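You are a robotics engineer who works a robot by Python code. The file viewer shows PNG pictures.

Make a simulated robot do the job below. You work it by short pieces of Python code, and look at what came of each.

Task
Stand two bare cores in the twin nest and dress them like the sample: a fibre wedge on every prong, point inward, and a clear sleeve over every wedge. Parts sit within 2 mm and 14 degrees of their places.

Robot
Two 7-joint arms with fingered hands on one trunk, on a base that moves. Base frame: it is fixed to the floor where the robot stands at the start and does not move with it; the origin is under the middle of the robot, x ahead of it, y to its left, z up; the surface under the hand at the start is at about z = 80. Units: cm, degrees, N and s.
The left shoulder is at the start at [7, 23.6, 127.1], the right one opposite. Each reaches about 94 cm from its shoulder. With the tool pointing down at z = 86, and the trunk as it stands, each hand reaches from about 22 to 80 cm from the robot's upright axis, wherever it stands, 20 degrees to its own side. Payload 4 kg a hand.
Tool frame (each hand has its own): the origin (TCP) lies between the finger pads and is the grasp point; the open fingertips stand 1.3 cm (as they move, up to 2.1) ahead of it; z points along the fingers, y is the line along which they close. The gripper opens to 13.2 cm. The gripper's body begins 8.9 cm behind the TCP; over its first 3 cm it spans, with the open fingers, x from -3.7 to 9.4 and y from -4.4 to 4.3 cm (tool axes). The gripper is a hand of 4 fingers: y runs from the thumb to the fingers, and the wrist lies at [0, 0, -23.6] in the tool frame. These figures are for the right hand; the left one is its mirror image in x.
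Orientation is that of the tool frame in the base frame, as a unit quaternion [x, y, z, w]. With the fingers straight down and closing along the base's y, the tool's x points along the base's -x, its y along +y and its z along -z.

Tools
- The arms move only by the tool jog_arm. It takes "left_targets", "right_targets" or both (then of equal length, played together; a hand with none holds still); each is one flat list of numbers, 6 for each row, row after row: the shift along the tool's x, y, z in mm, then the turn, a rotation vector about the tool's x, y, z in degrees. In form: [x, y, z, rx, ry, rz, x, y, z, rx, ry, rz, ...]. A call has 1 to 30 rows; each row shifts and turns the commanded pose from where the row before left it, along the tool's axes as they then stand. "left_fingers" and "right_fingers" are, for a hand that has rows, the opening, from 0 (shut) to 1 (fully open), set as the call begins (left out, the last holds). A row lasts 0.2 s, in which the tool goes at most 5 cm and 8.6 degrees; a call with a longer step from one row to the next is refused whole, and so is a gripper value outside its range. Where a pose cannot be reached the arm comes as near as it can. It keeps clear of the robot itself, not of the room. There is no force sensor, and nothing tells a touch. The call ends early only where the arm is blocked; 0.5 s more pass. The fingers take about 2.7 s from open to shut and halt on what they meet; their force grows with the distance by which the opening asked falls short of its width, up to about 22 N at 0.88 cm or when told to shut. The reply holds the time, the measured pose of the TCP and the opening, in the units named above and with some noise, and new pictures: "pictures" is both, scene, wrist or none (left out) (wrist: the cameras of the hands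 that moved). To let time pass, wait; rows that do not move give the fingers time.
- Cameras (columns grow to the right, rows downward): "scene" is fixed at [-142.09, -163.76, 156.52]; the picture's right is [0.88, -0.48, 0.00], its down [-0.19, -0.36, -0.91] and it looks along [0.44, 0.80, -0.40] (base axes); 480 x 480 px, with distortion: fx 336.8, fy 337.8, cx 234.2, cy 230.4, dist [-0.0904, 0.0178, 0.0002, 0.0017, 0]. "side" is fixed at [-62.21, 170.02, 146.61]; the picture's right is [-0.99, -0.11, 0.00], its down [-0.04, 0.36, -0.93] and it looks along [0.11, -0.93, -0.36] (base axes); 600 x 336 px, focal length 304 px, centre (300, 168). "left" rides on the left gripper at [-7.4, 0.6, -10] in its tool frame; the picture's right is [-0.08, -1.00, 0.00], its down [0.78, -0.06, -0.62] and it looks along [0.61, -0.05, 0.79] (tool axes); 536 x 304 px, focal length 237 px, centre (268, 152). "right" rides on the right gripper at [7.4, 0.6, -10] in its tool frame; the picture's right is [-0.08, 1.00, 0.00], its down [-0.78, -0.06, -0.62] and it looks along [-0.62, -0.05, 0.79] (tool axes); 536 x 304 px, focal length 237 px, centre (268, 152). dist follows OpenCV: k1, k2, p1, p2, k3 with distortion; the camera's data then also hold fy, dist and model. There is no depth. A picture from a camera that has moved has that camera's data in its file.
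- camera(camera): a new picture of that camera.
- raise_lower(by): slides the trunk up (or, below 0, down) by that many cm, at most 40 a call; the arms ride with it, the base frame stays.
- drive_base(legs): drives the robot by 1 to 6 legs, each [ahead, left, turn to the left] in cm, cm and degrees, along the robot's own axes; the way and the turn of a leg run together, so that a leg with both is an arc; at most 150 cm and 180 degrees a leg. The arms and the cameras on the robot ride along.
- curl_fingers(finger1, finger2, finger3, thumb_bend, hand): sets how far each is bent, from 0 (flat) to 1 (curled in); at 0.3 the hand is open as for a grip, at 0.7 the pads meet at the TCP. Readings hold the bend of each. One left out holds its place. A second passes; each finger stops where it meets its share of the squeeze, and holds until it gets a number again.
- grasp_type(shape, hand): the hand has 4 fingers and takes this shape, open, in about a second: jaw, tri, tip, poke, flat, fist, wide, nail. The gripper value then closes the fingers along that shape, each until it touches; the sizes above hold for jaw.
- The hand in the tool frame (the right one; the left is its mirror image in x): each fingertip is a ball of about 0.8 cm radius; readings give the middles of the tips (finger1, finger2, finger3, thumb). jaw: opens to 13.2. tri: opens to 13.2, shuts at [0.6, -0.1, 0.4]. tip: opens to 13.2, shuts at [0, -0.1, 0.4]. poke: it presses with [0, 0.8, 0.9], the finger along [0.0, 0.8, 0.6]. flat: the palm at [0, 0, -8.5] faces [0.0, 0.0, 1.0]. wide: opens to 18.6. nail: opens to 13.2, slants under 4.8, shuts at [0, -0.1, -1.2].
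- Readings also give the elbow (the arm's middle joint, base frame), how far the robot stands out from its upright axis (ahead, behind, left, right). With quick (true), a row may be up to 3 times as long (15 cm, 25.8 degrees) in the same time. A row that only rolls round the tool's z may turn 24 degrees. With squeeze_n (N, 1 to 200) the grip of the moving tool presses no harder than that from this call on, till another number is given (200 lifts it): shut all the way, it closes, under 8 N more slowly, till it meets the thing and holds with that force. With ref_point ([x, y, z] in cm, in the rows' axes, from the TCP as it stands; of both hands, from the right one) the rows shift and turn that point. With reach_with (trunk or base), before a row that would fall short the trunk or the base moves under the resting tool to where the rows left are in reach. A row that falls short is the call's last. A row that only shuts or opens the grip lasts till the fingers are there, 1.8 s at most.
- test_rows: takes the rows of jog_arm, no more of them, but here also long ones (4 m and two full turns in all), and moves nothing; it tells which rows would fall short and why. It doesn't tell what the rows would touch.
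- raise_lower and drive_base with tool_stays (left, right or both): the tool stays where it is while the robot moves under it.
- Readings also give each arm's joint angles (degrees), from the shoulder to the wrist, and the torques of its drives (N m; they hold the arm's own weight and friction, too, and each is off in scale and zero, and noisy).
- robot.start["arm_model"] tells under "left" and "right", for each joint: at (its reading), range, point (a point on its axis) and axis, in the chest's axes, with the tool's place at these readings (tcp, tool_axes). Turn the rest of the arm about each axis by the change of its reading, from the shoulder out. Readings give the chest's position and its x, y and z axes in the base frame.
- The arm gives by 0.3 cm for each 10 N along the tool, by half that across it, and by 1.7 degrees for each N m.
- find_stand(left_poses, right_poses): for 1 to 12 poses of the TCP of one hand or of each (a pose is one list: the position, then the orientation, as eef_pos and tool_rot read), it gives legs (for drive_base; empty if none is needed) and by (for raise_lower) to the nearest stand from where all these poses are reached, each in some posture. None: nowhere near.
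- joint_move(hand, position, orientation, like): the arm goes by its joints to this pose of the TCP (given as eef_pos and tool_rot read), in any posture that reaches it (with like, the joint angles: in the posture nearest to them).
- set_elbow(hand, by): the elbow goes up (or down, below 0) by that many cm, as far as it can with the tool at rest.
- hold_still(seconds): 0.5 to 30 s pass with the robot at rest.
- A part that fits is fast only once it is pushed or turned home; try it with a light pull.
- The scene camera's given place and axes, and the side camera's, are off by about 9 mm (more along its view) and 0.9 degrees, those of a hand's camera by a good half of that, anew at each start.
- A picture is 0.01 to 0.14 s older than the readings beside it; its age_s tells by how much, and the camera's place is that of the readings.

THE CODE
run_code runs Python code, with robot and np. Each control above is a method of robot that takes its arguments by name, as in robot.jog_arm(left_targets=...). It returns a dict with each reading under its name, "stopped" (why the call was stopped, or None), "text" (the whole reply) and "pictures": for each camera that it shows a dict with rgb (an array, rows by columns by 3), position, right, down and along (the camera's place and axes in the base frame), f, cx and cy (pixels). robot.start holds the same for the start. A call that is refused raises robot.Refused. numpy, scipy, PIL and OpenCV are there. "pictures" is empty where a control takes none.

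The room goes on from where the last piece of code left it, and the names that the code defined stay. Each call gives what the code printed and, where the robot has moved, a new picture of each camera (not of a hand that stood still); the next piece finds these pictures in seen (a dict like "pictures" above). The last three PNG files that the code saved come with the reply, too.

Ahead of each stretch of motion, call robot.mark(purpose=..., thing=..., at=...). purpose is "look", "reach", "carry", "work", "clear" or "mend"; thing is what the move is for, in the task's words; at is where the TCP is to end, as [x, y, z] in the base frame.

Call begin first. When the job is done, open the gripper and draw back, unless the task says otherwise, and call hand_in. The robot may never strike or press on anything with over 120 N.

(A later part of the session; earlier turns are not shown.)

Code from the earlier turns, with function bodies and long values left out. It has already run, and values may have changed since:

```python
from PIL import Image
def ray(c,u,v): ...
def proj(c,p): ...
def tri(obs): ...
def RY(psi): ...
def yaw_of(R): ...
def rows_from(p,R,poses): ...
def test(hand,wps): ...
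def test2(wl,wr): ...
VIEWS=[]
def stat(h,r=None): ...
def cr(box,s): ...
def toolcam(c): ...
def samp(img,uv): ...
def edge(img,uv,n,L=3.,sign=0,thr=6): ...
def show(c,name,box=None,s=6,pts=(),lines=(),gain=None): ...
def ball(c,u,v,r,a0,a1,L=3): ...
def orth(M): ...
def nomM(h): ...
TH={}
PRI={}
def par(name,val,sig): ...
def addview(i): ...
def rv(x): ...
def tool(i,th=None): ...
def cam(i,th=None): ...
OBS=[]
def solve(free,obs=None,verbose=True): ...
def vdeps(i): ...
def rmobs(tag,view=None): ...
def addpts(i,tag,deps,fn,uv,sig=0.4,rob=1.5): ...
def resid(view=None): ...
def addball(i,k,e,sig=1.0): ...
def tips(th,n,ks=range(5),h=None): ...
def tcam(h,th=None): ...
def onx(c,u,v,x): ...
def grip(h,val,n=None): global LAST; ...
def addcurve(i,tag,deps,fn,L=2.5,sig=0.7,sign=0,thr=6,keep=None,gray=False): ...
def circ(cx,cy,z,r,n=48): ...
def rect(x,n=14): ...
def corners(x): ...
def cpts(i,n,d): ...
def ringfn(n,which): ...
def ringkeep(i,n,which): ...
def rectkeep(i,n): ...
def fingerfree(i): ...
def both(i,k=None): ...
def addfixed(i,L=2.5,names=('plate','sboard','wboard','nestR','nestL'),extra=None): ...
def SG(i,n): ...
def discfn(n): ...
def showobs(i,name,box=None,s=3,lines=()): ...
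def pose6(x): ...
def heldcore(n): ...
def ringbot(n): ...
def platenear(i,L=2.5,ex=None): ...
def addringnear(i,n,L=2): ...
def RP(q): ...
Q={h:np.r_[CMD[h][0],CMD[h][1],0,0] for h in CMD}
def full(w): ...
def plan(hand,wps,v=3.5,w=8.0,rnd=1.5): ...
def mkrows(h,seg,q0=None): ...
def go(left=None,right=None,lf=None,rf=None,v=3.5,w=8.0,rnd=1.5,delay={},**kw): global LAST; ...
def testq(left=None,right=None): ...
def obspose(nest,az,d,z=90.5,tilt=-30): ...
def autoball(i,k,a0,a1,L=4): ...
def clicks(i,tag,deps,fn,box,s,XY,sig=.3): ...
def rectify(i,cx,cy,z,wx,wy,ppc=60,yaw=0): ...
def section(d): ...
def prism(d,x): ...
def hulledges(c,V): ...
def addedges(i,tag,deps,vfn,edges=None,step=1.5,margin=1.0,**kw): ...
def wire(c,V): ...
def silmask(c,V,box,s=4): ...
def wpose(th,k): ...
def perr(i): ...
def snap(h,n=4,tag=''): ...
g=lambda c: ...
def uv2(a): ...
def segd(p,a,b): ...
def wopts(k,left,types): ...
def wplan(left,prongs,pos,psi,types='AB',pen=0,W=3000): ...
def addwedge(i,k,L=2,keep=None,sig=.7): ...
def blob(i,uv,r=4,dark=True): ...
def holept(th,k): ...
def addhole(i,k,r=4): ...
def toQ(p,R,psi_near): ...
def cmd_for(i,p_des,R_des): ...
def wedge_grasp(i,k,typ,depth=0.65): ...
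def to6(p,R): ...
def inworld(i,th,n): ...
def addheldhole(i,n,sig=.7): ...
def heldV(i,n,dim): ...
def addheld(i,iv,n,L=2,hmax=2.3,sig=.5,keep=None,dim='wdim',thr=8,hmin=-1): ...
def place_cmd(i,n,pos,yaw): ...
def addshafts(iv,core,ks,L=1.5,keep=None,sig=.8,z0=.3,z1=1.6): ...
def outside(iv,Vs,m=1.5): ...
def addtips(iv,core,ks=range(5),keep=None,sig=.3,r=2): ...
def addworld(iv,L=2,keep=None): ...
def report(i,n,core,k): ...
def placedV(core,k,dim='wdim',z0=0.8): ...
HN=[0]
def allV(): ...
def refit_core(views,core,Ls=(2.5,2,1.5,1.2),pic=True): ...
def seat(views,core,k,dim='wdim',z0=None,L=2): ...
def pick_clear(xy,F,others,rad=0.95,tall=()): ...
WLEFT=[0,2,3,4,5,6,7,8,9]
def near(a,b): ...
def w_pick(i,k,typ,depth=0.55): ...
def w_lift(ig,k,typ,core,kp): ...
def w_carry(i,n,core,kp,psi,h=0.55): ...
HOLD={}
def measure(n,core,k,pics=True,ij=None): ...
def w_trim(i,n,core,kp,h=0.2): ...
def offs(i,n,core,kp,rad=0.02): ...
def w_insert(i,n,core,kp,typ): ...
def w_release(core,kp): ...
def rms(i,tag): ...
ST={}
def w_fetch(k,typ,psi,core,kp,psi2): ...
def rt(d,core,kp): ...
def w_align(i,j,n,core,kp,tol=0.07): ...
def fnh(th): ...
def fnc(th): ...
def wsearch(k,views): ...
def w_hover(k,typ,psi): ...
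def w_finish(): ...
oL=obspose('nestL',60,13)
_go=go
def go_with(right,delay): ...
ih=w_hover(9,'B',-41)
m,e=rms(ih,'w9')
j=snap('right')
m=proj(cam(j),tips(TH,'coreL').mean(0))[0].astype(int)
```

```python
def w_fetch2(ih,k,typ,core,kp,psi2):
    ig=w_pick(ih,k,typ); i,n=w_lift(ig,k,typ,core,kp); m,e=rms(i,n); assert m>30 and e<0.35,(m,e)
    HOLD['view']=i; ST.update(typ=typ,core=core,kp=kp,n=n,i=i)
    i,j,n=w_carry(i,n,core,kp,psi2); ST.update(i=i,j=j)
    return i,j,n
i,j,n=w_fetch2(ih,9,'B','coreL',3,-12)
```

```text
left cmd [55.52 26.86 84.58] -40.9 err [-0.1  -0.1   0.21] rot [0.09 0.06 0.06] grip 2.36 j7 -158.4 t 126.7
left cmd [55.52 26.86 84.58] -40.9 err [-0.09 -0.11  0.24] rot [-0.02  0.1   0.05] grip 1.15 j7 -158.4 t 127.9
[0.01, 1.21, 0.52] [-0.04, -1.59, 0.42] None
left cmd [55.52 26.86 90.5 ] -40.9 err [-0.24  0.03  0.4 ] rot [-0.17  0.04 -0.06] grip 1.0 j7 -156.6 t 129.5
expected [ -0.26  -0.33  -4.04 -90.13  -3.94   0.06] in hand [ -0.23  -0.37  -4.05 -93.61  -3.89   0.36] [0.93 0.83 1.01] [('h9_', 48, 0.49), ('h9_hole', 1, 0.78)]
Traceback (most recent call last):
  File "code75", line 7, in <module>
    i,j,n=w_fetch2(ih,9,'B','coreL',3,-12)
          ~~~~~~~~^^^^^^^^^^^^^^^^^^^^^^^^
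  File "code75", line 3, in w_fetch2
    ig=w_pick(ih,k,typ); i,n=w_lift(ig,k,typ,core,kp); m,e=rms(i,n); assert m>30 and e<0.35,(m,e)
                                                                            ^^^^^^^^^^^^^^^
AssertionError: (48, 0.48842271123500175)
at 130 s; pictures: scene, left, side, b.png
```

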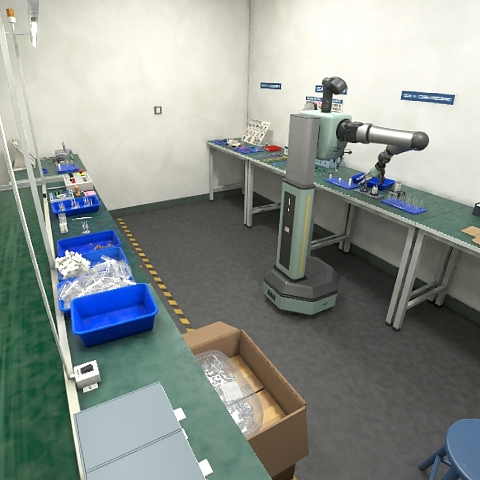

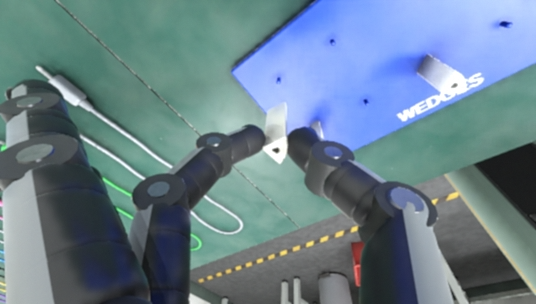

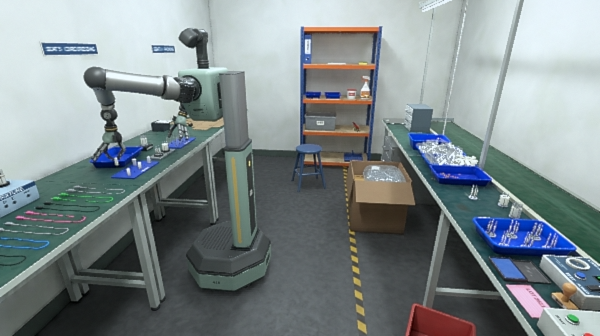

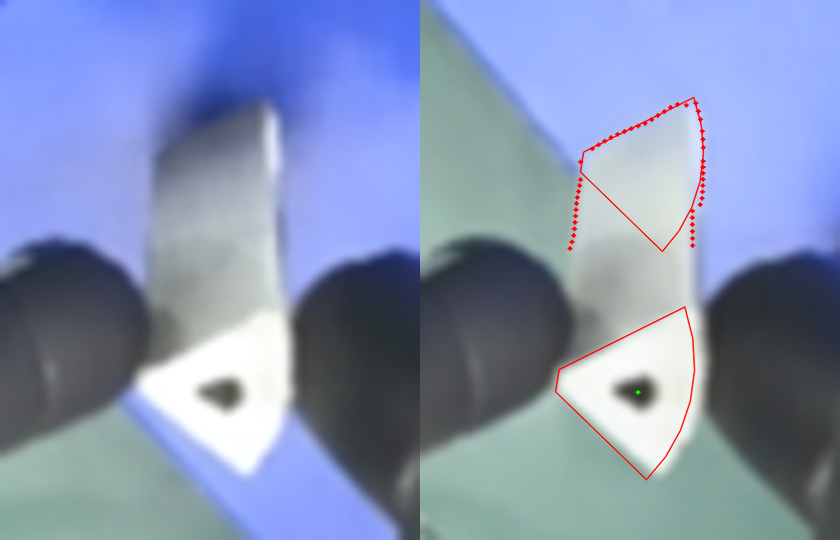

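```python
def refit_held(i,n,vmax=119):
    TH[n][:]=PRI[n][0]; TH[n+'s'][:]=PRI[n+'s'][0]
    for L in (3,2,1.2,1.2):
        addheld(i,i,n,L,keep=lambda uv,P:(uv[:,1]<vmax)|((uv[:,0]<273)&(uv[:,1]<127))); addheldhole(i,n)
        solve([n,n+'s'],obs=[o for o in OBS if o['view']==i],verbose=False)
    print(TH[n],TH[n+'s'],rms(i,n),rms(i,n+'hole'))
i=len(VIEWS)-1; n='h%d_'%HN[0]; refit_held(i,n)
assert rms(i,n)[1]<0.3
HOLD['view']=i; ST.update(typ='B',core='coreL',kp=3,n=n,i=i)
i,j,n=w_carry(i,n,'coreL',3,-12); ST.update(i=i,j=j)
```

```text
[ -0.22  -0.37  -4.04 -94.16  -3.3    0.44] [0.92 0.87 1.01] (42, 0.15762876520892308) (1, 0.26203696931430676)
left cmd [51.18 -7.08 92.31] -8.3 err [-0.16  0.09  0.13] rot [0.05 0.38 0.23] grip 1.0 j7 -91.4 t 133.5
part-tip [-0.03, 0.195, 0.587] yaw err 2.0 tilt [0.   0.18] | in hand [ -0.19  -0.37  -4.01 -92.29  -3.55   0.29] [0.93 0.87 1.  ] core [51.106, -6.132, 81.567, 41.602]
hole moved px [-0.27 -0.12]
{(100, 'h9_'): (42, 0.2), (100, 'h9_hole'): (1, 0.4), (102, 'tipscoreL'): (3, 0.24), (101, 'shcoreL'): (28, 0.59), (102, 'shcoreL'): (47, 0.35), (102, 'h9_'): (44, 0.15)}
at 133 s; pictures: scene, left, side, a.png
```

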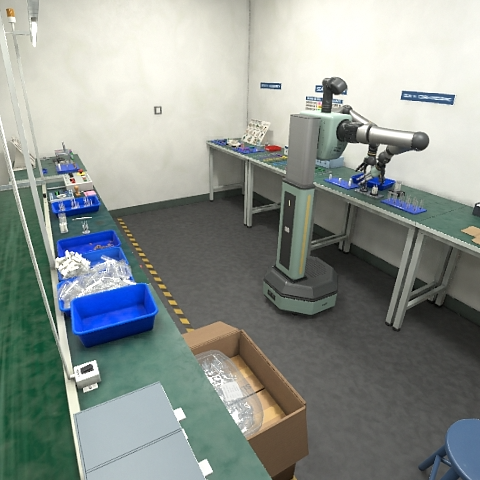

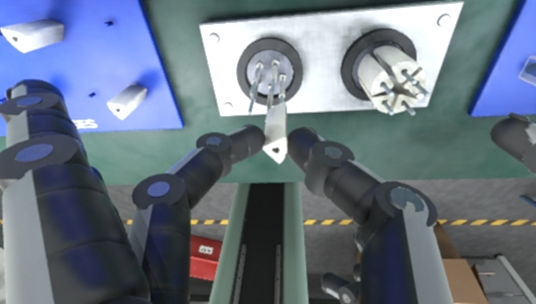

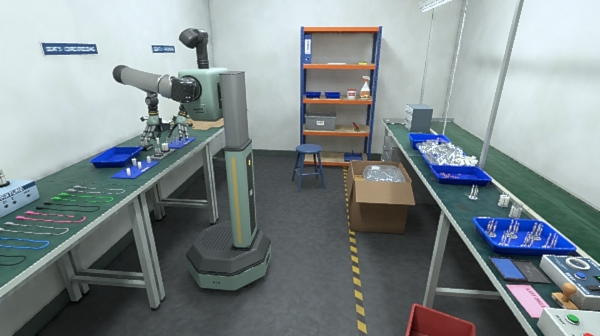

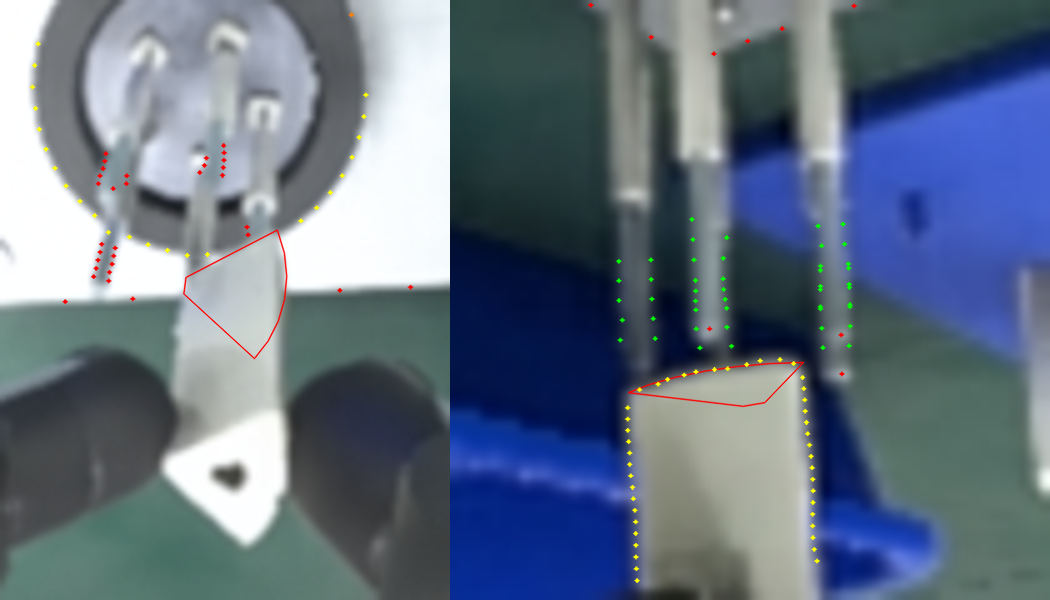

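```python
import io,contextlib
def quiet(f,*a,**k):
    b=io.StringIO()
    try:
        with contextlib.redirect_stdout(b): return f(*a,**k)
    finally:
        for l in b.getvalue().split('\n'):
            if l and not l.startswith(('{','left cmd','right cmd','[','trim')) and ' cmd ' not in l: print(l[:200])
i,j=quiet(w_finish)
import os
for f in('a.png','b.png'): os.remove(f)
```

```text
part-tip [-0.072, -0.119, 0.207] yaw err 0.2 tilt [-0.06 -0.21] | in hand [ -0.19  -0.37  -4.01 -92.25  -3.61   0.18] [0.93 0.87 1.  ] core [51.095, -6.136, 81.57, 41.371]
hole moved px [-0.22 -0.13]
part-tip [0.055, -0.059, 0.126] yaw err 0.5 tilt [-0.06 -0.21] | in hand [ -0.19  -0.37  -4.01 -92.31  -3.63   0.19] [0.93 0.87 1.  ] core [51.085, -6.159, 81.573, 41.048]
hole moved px [-0.23 -0.15]
part-tip [0.04, -0.043, 0.108] yaw err -0.2 tilt [-0.08 -0.25] | in hand [ -0.19  -0.37  -4.01 -92.27  -3.65   0.16] [0.93 0.87 1.  ] core [51.084, -6.165, 81.577, 41.76]
hole moved px [-0.23 -0.15]
depth 2.55
hole moved px [-0.3  -0.17]
coreL [51.071, -6.169, 81.582, 42.475] {(111, 'shcoreL'): (36, 0.44), (112, 'shcoreL'): (41, 0.38), (112, 'tipscoreL'): (3, 0.37)}
seat coreL 3 [ 0.07 -0.05  0.73 -4.29 -0.58  0.11] [0.02 0.02 0.02 1.26 0.36 0.42]
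at 140 s; pictures: scene, left, side, c.png
```

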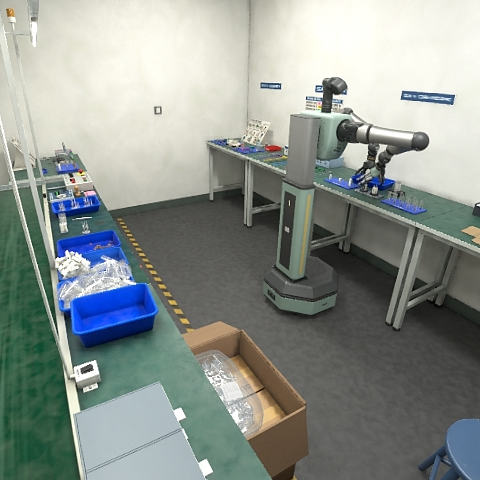

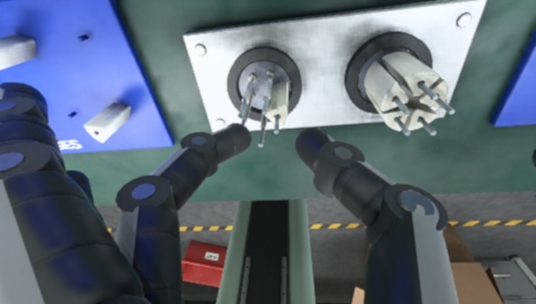

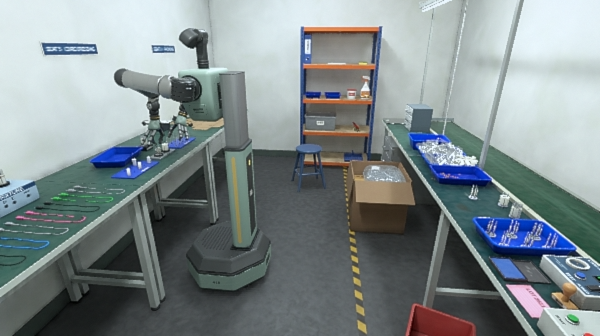

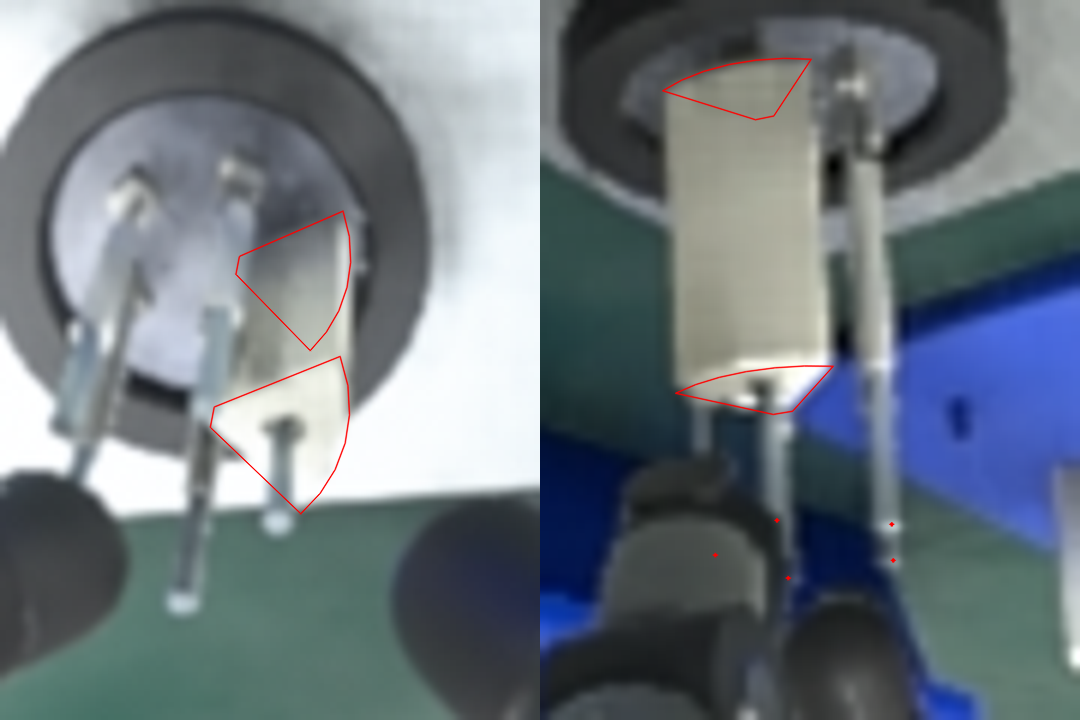

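```python
def w_trim(i,n,core,kp,h=0.2,g=0.72):
    d=offs(i,n,core,kp,0.025)
    tgt=tips(TH,core,[kp])[0]+np.r_[0.025*uv2(TH[core][3]+72*kp)+(1-g)*d[:2],h]; q=place_cmd(i,n,tgt,TH[core][3]+72*kp); q[3]=near(q[3],Q['left'][3])
    go(left=[(q,0.25)],rnd=1)
    return measure(n,core,kp)
def w_fetch(k,typ,psi,core,kp,psi2):
    ih=w_hover(k,typ,psi); m,e=rms(ih,'w%d'%k); assert m>50 and e<0.4,(m,e)
    ig=w_pick(ih,k,typ); i,n=w_lift(ig,k,typ,core,kp)
    if rms(i,n)[1]>0.25: refit_held(i,n)
    m,e=rms(i,n); assert m>30 and e<0.3,(m,e)
    HOLD['view']=i; ST.update(typ=typ,core=core,kp=kp,n=n,i=i)
    i,j,n=w_carry(i,n,core,kp,psi2); ST.update(i=i,j=j)
    return i,j,n
i,j,n=quiet(w_fetch,6,'A',18,'coreL',1,24)
```

```text
w 6 [ 55.48  11.89 108.97] (75, 0.3170481758967469)
expected [-0.09 -0.31 -3.96 90.05 -3.71 -0.08] in hand [-0.11 -0.21 -3.96 90.23 -2.96 -0.59] [0.94 0.88 1.01] [('h10_', 52, 0.1), ('h10_hole', 1, 0.13)]
part-tip [-0.065, 0.08, 0.544] yaw err 0.9 tilt [-0.12  0.38] | in hand [-0.06 -0.2  -3.85 90.37 -2.88 -0.08] [0.92 0.88 1.01] core [51.086, -6.181, 81.58, 41.764]
hole moved px [ 0.06 -0.01]
at 149 s; pictures: scene, left, side, b.png, a.png
```

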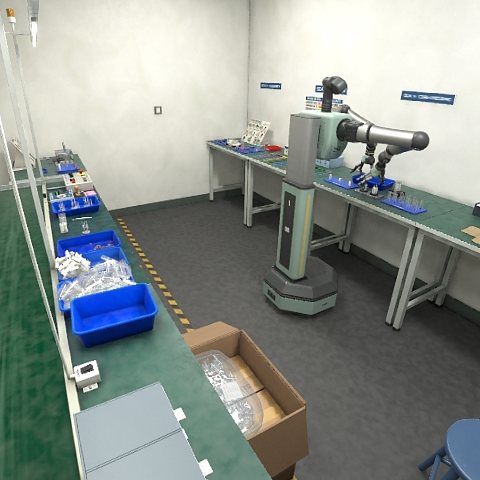

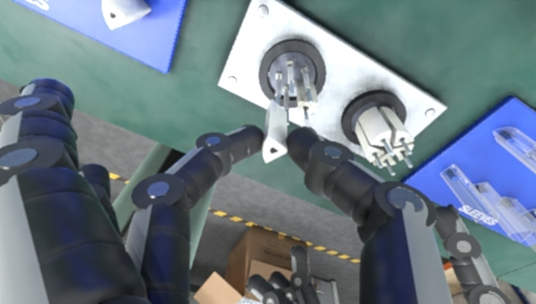

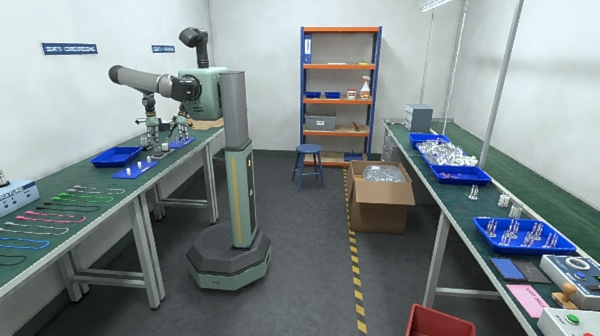

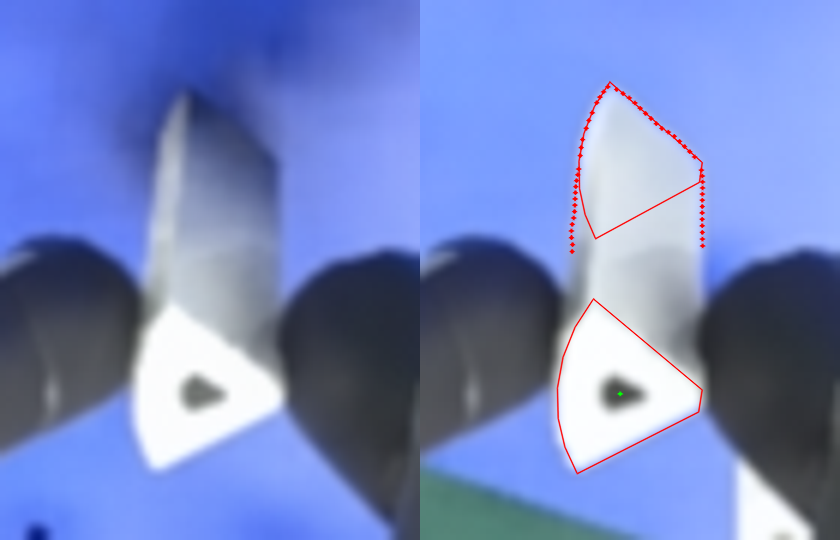

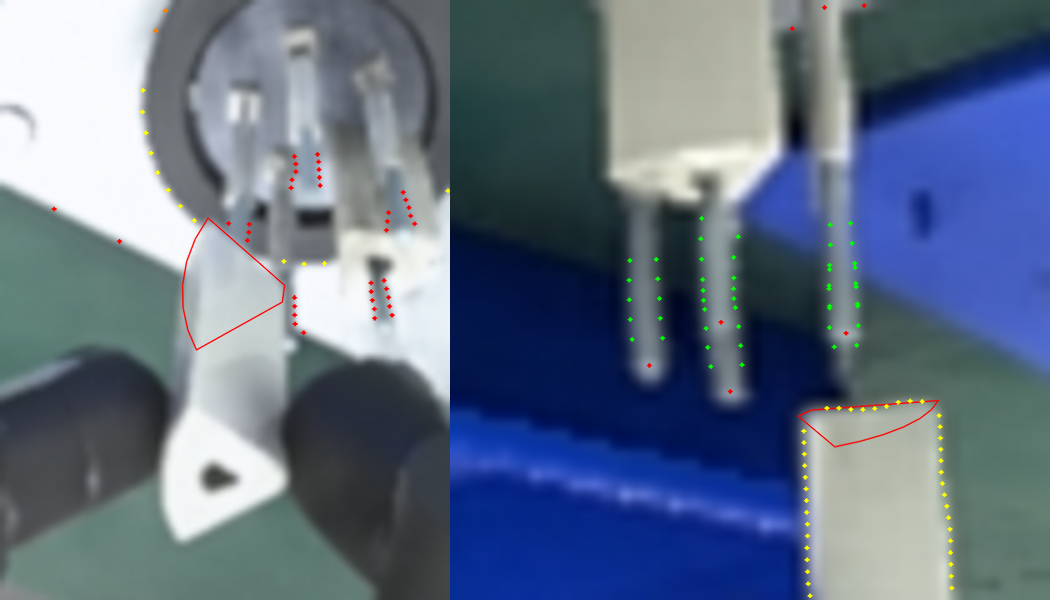

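```python
def seated(): return abs(TH['seat'][2]-0.7)<0.15 and abs(TH['seat'][3])<13
i,j=quiet(w_finish); assert seated()
Image.open('c.png').save('d.png')
i,j,n=quiet(w_fetch,2,'B',7,'coreL',4,60)
os.remove('c.png')
```

```text
part-tip [0.029, 0.034, 0.256] yaw err 0.1 tilt [0.41 0.22] | in hand [-0.05 -0.2  -3.84 90.4  -2.92 -0.14] [0.92 0.87 1.01] core [51.089, -6.179, 81.58, 41.751]
hole moved px [ 0.05 -0.01]
depth 2.3218532903039715
hole moved px [-0.11 -0.13]
coreL [51.099, -6.186, 81.58, 41.381] {(122, 'shcoreL'): (32, 0.46), (123, 'shcoreL'): (46, 0.36), (123, 'tipscoreL'): (3, 0.23)}
seat coreL 1 [0.02 0.   0.69 5.53 0.22 0.18] [0.02 0.02 0.03 1.2  0.4  0.47]
w 2 [ 49.37  16.74 275.22] (73, 0.2970299256079098)
expected [ -0.11  -0.34  -3.92 -90.07  -3.96  -0.01] in hand [ -0.11  -0.27  -3.92 -91.15  -4.12  -0.7 ] [0.89 0.92 1.01] [('h11_', 48, 0.38), ('h11_hole', 1, 0.2)]
Traceback (most recent call last):
  File "code79", line 5, in <module>
    i,j,n=quiet(w_fetch,2,'B',7,'coreL',4,60)
          ~~~~~^^^^^^^^^^^^^^^^^^^^^^^^^^^^^^
  File "code77", line 6, in quiet
    with contextlib.redirect_stdout(b): return f(*a,**k)
                                               ~^^^^^^^^
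  File "code78", line 11, in w_fetch
    m,e=rms(i,n); assert m>30 and e<0.3,(m,e)
                         ^^^^^^^^^^^^^^
AssertionError: (41, 0.35892051398243335)
at 161 s; pictures: scene, left, side, d.png, a.png, b.png
```

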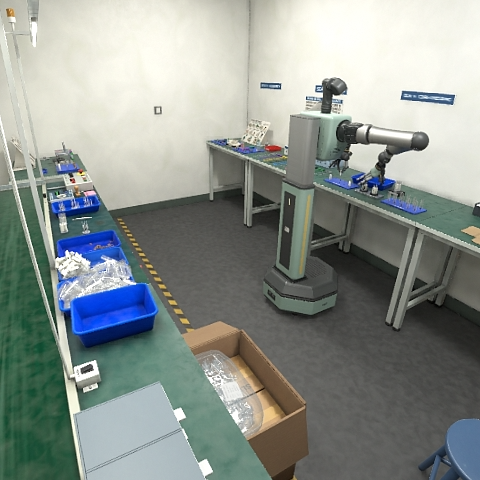

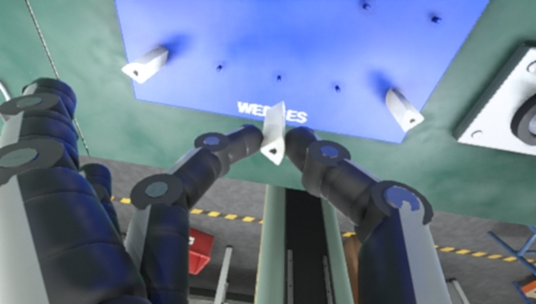

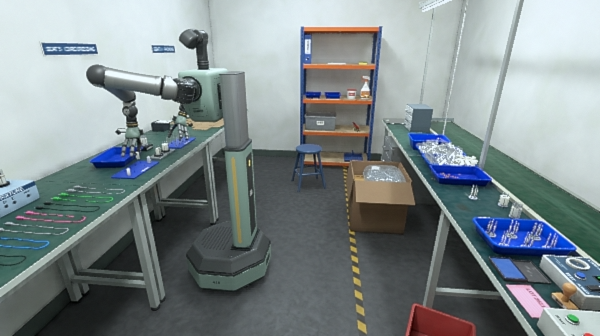

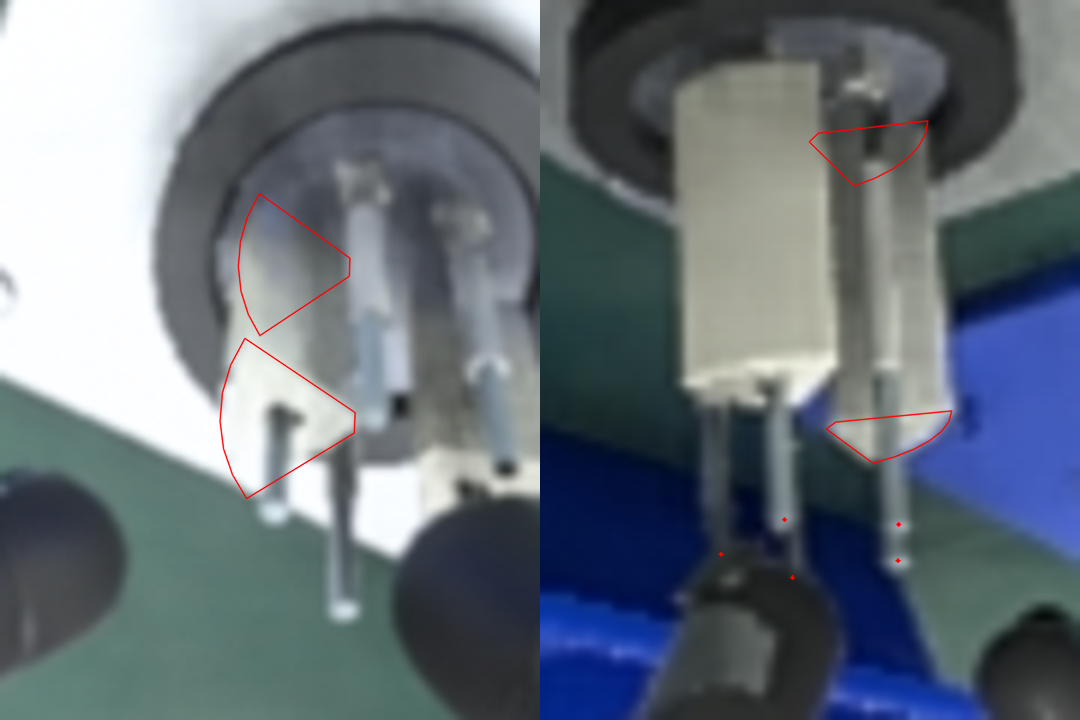

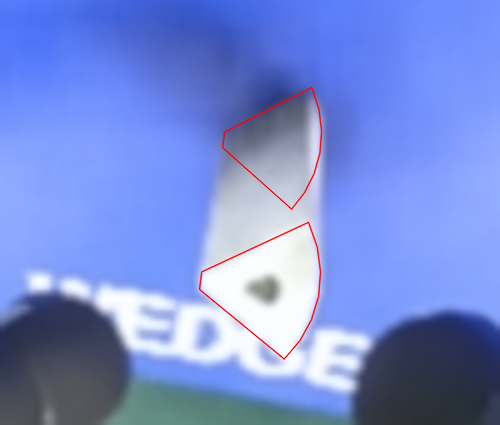

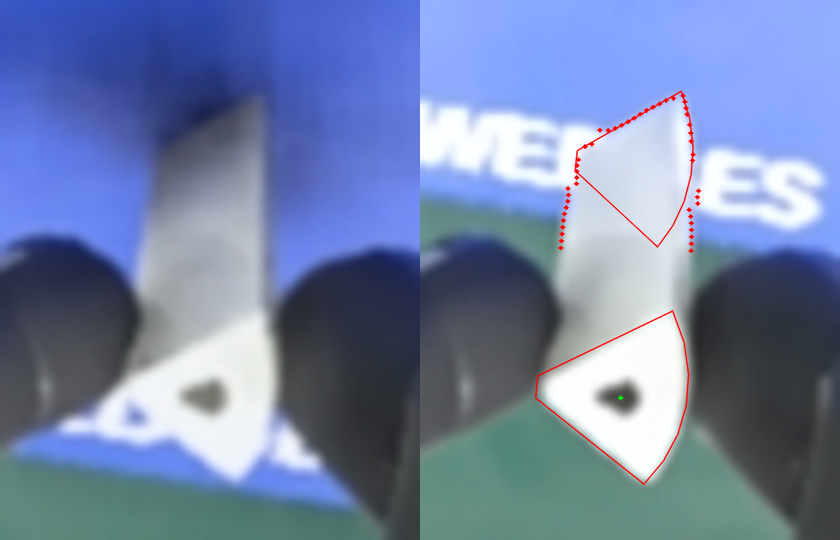

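```python
i=len(VIEWS)-1; n='h%d_'%HN[0]
for L in (2,1.2,1.2):
    addheld(i,i,n,L,keep=lambda uv,P:(uv[:,1]<127)&~((uv[:,0]<273)&(uv[:,1]<116.5))&~((uv[:,0]>280)&(uv[:,1]>111)&(uv[:,1]<121.5))); addheldhole(i,n)
    solve([n,n+'s'],obs=[o for o in OBS if o['view']==i],verbose=False)
print(TH[n],TH[n+'s'],rms(i,n)); assert rms(i,n)[1]<0.3
HOLD['view']=i; ST.update(typ='B',core='coreL',kp=4,n=n,i=i)
i,j,n=quiet(w_carry,i,n,'coreL',4,60); ST.update(i=i,j=j)
```

```text
[ -0.12  -0.25  -3.92 -91.95  -3.54  -0.56] [0.91 0.89 1.01] (29, 0.09621243518916972)
part-tip [-0.048, 0.095, 0.675] yaw err 1.7 tilt [-0.48  0.23] | in hand [ -0.06  -0.25  -3.78 -90.25  -3.58   0.04] [0.92 0.88 1.01] core [51.109, -6.192, 81.582, 41.655]
hole moved px [ 0.04 -0.1 ]
at 164 s; pictures: scene, left, side, a.png
```

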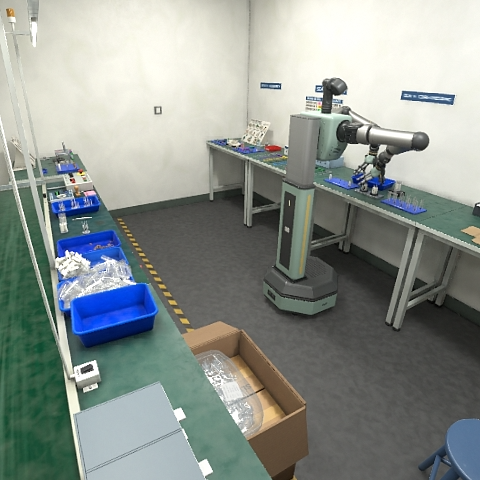

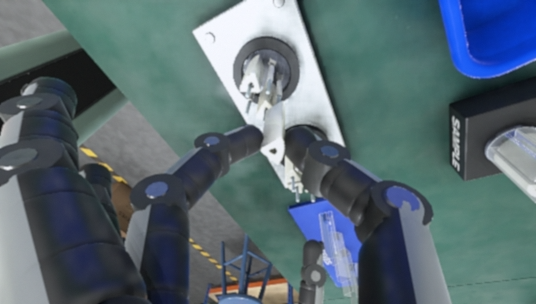

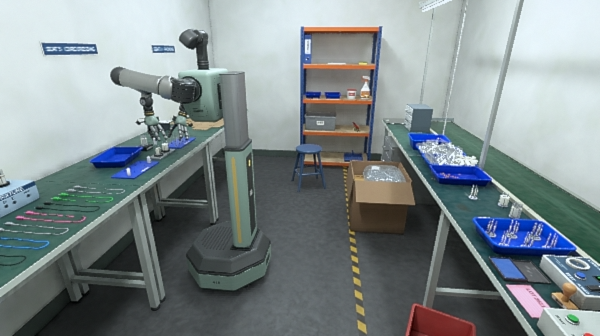

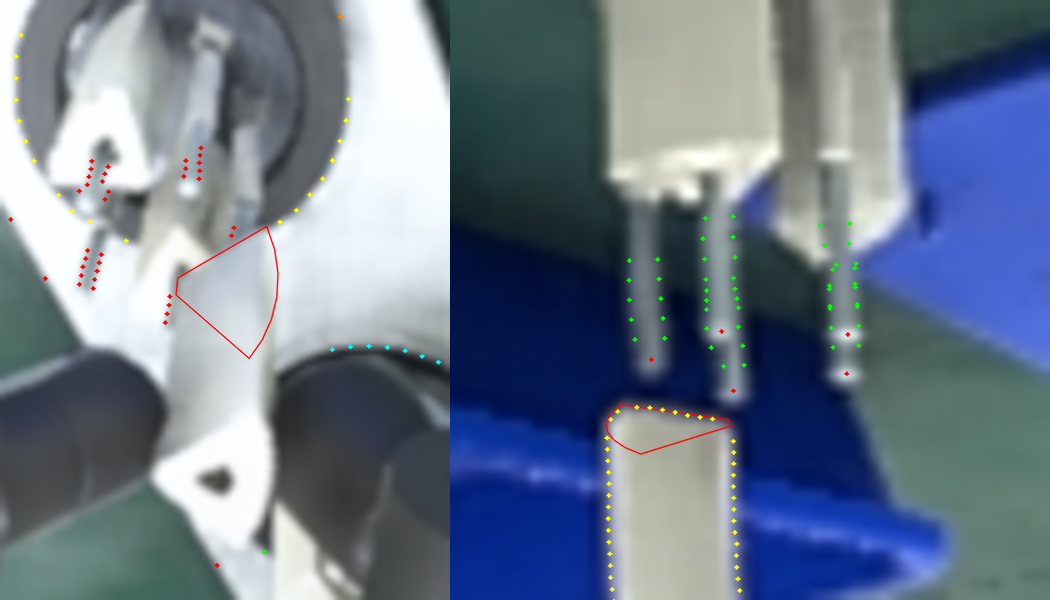

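```python
i,j=quiet(w_finish); assert seated()
Image.open('c.png').save('d.png')
i,j,n=quiet(w_fetch,0,'A',21,'coreL',2,96)
os.remove('c.png')
```

```text
part-tip [0.093, -0.054, 0.308] yaw err -0.2 tilt [-0.4  -0.18] | in hand [ -0.07  -0.25  -3.78 -89.78  -3.63   0.1 ] [0.92 0.89 1.01] core [51.111, -6.185, 81.587, 42.26]
hole moved px [ 0.03 -0.1 ]
part-tip [0.014, -0.041, 0.046] yaw err -0.7 tilt [-0.25 -0.05] | in hand [ -0.06  -0.25  -3.78 -90.13  -3.53   0.07] [0.91 0.89 1.01] core [51.12, -6.187, 81.59, 42.441]
hole moved px [ 0.05 -0.1 ]
depth 2.4946921603681544
hole moved px [-0.02 -0.09]
coreL [51.043, -6.21, 81.59, 41.695] {(135, 'shcoreL'): (29, 0.5), (136, 'shcoreL'): (47, 0.33), (136, 'tipscoreL'): (4, 0.2)}
seat coreL 4 [ 0.13  0.02  0.71 -7.69  0.1  -0.29] [0.02 0.02 0.02 1.6  0.47 0.37]
w 0 [ 49.56   6.8  112.01] (79, 0.3979023969135296)
expected [ 0.03 -0.23 -3.88 90.18 -4.13 -0.11] in hand [-0.04 -0.21 -3.87 89.07 -4.65 -0.26] [0.93 0.89 1.01] [('h12_', 53, 0.15), ('h12_hole', 1, 0.24)]
part-tip [-0.073, -0.002, 0.609] yaw err 0.4 tilt [-0.25 -0.15] | in hand [ 0.05 -0.19 -3.68 89.2  -4.55  0.34] [0.91 0.89 1.01] core [51.059, -6.182, 81.586, 41.679]
hole moved px [-0.17 -0.2 ]
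at 180 s; pictures: scene, left, side, d.png, b.png, a.png
```

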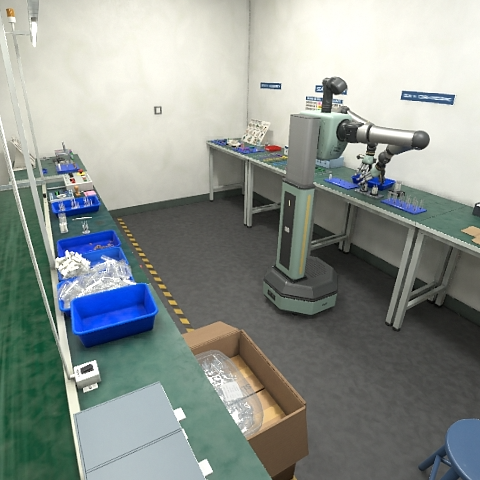

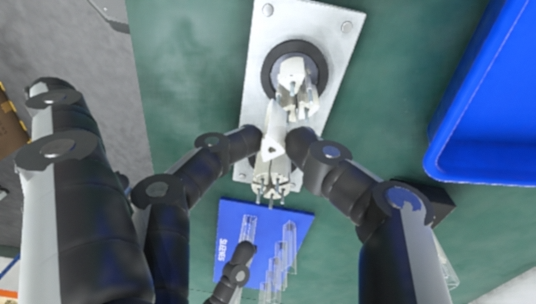

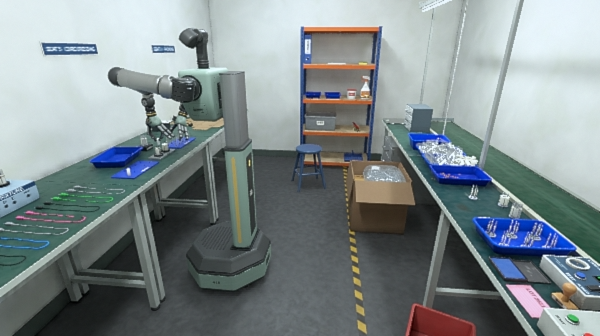

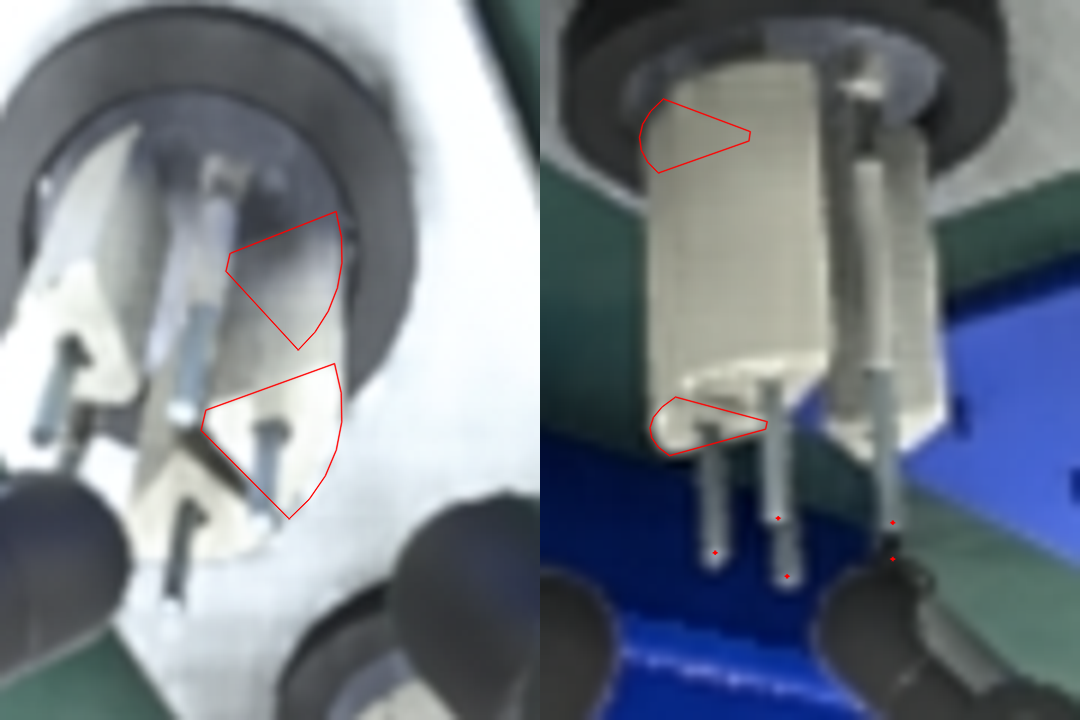

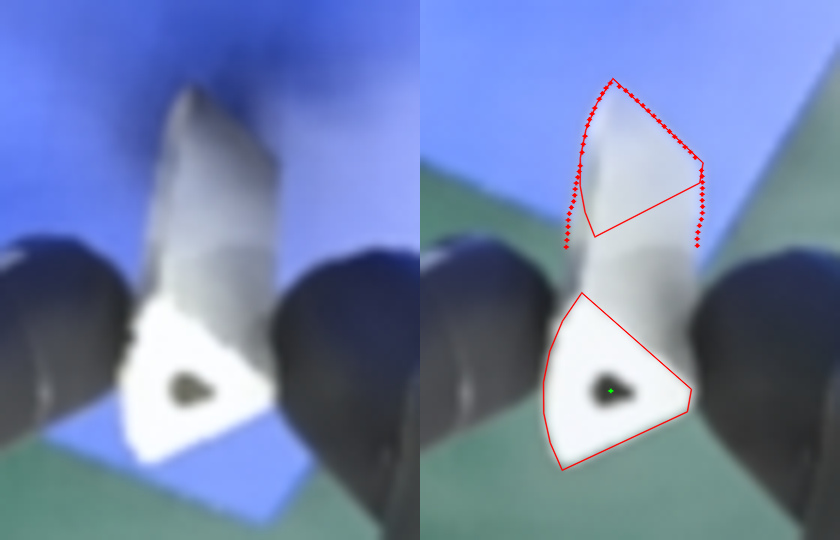

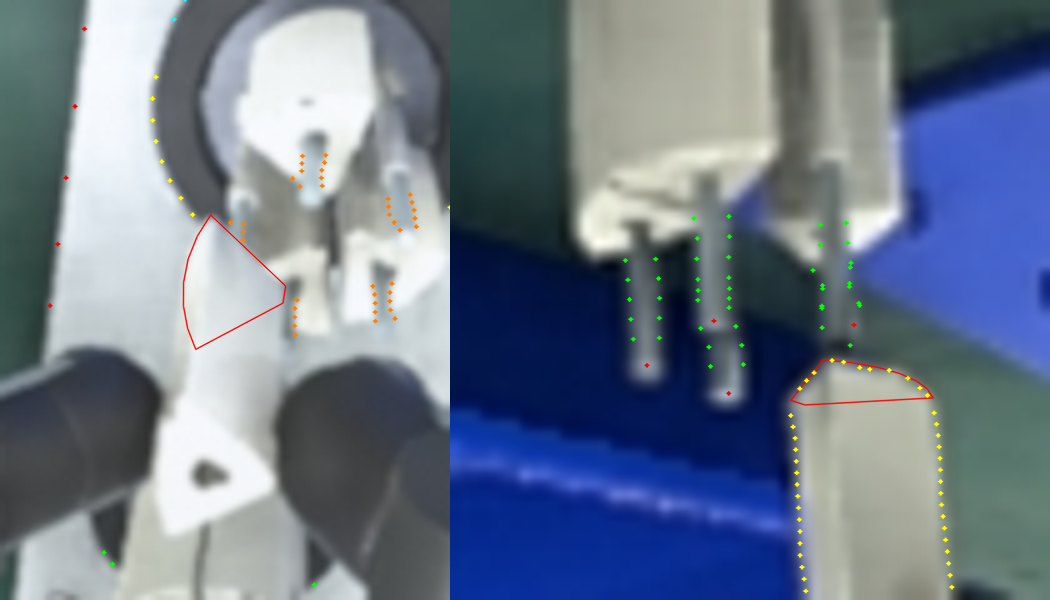

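```python
i,j=quiet(w_finish); assert seated()
Image.open('c.png').save('d.png')
print(testq(left=[[51,-6,91,96],[49.2,26.8,87,111],[52,-5.4,92,132],[52,-5.4,89,132]]))
i,j,n=quiet(w_fetch,4,'B',111,'coreL',0,132)
os.remove('c.png')
```

```text
depth 2.1300660753708143
hole moved px [-0.26 -0.22]
coreL [51.115, -6.146, 81.588, 42.881] {(144, 'shcoreL'): (36, 0.54), (145, 'shcoreL'): (45, 0.33), (145, 'tipscoreL'): (5, 0.34)}
seat coreL 2 [-0.01 -0.01  0.7  -5.12 -0.28 -0.13] [0.02 0.03 0.03 1.27 0.64 0.33]
every row is in reach
w 4 [49.2  26.8  20.39] (80, 0.32247051228402135)
expected [  0.01  -0.48  -3.97 -90.    -4.34  -0.16] in hand [ -0.02  -0.43  -3.97 -87.81  -5.58   0.01] [0.93 0.86 1.01] [('h13_', 55, 0.11), ('h13_hole', 1, 0.23)]
part-tip [-0.081, 0.104, 0.53] yaw err -0.8 tilt [-0.08 -0.1 ] | in hand [  0.02  -0.42  -3.89 -88.47  -5.49   0.19] [0.92 0.86 1.  ] core [51.122, -6.137, 81.591, 43.037]
hole moved px [0.39 0.05]
at 196 s; pictures: scene, left, side, d.png, b.png, a.png
```

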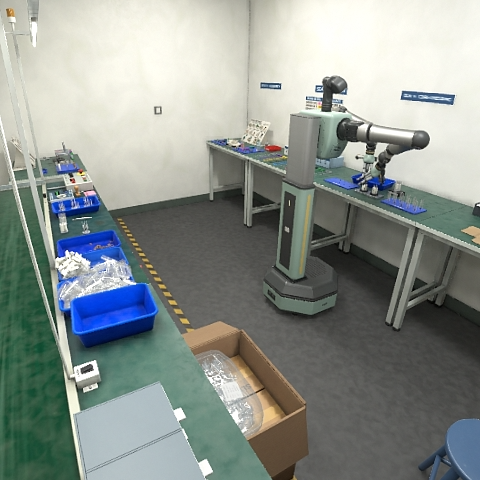

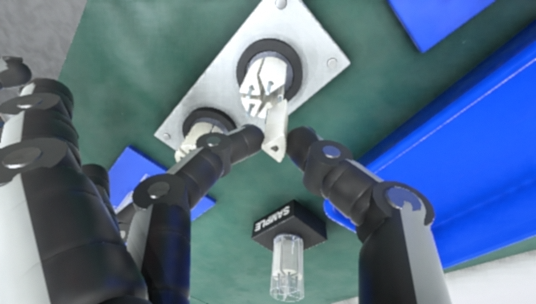

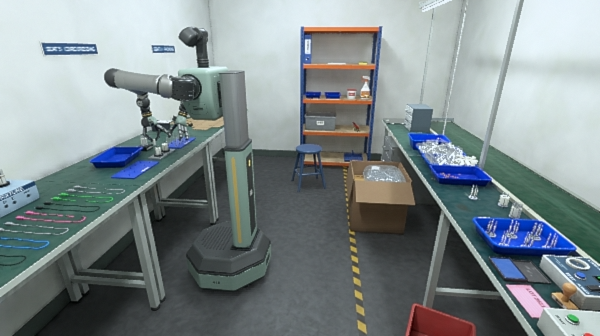

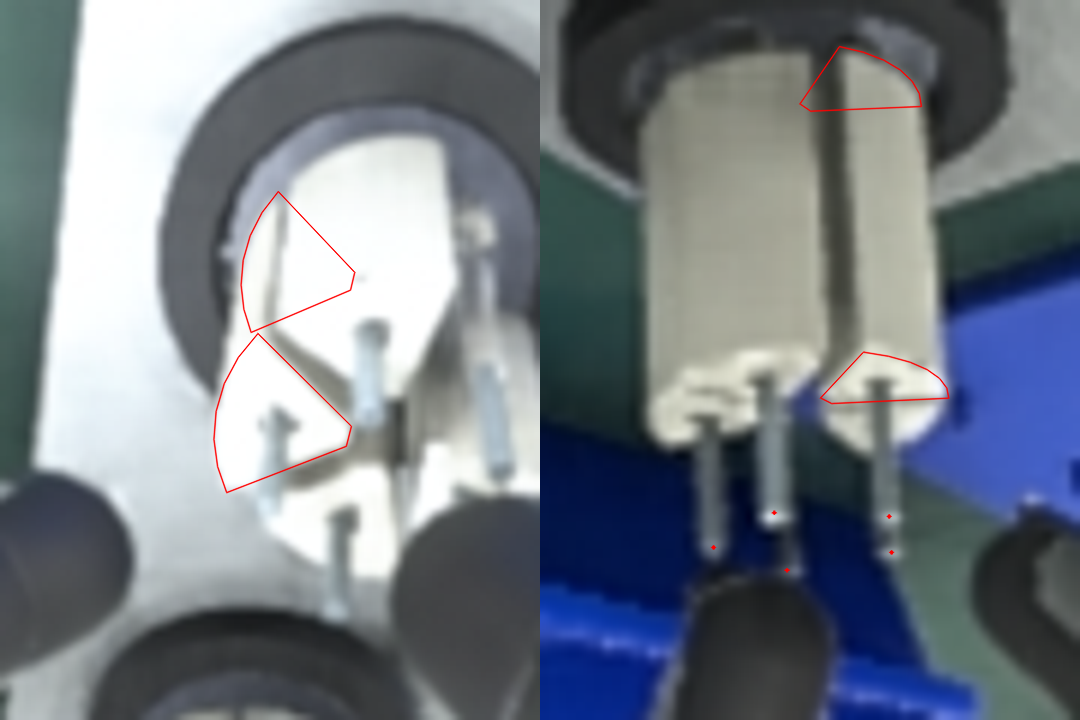

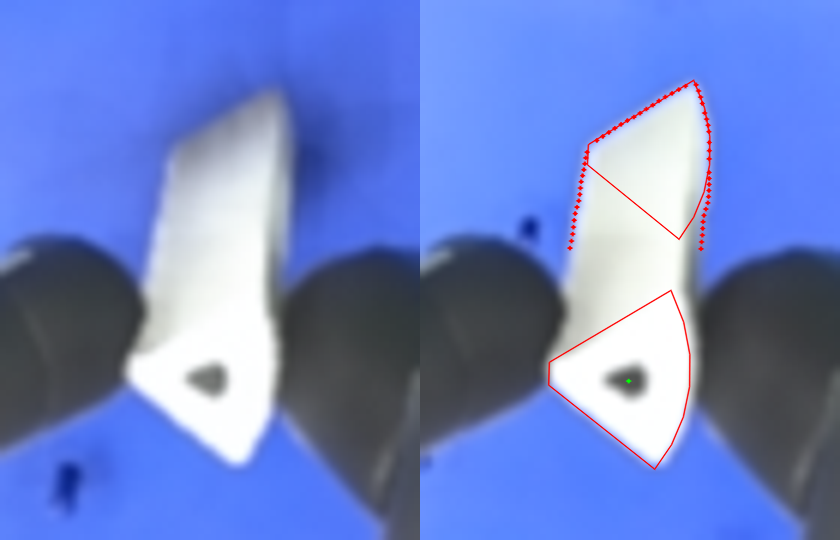

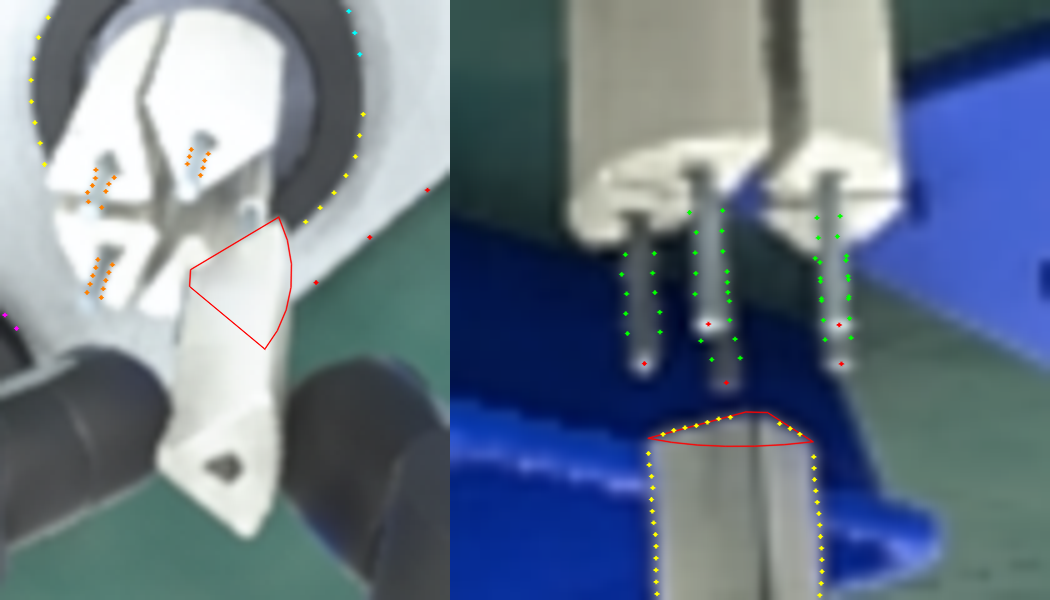

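```python
i,j=quiet(w_finish); print(seated())
for f in('a.png','b.png'): os.remove(f)
```

```text
part-tip [0.081, -0.024, 0.24] yaw err 0.6 tilt [ 0. -0.] | in hand [  0.02  -0.42  -3.88 -88.67  -5.46   0.23] [0.92 0.86 1.  ] core [51.126, -6.132, 81.592, 42.435]
hole moved px [ 0.46 -0.01]
part-tip [-0.013, 0.058, 0.14] yaw err 0.5 tilt [-0.05 -0.08] | in hand [  0.02  -0.42  -3.88 -88.73  -5.46   0.29] [0.92 0.86 1.  ] core [51.123, -6.143, 81.593, 42.499]
hole moved px [ 0.46 -0.02]
depth 2.5182527042474105
hole moved px [ 0.37 -0.01]
coreL [51.085, -6.164, 81.589, 41.52] {(157, 'shcoreL'): (36, 0.48), (158, 'shcoreL'): (43, 0.39), (158, 'tipscoreL'): (3, 0.49)}
seat coreL 0 [ 0.04 -0.05  0.7  -2.01 -1.06 -0.17] [0.03 0.02 0.03 1.88 0.44 0.55]
True
at 202 s; pictures: scene, left, side, c.png
```

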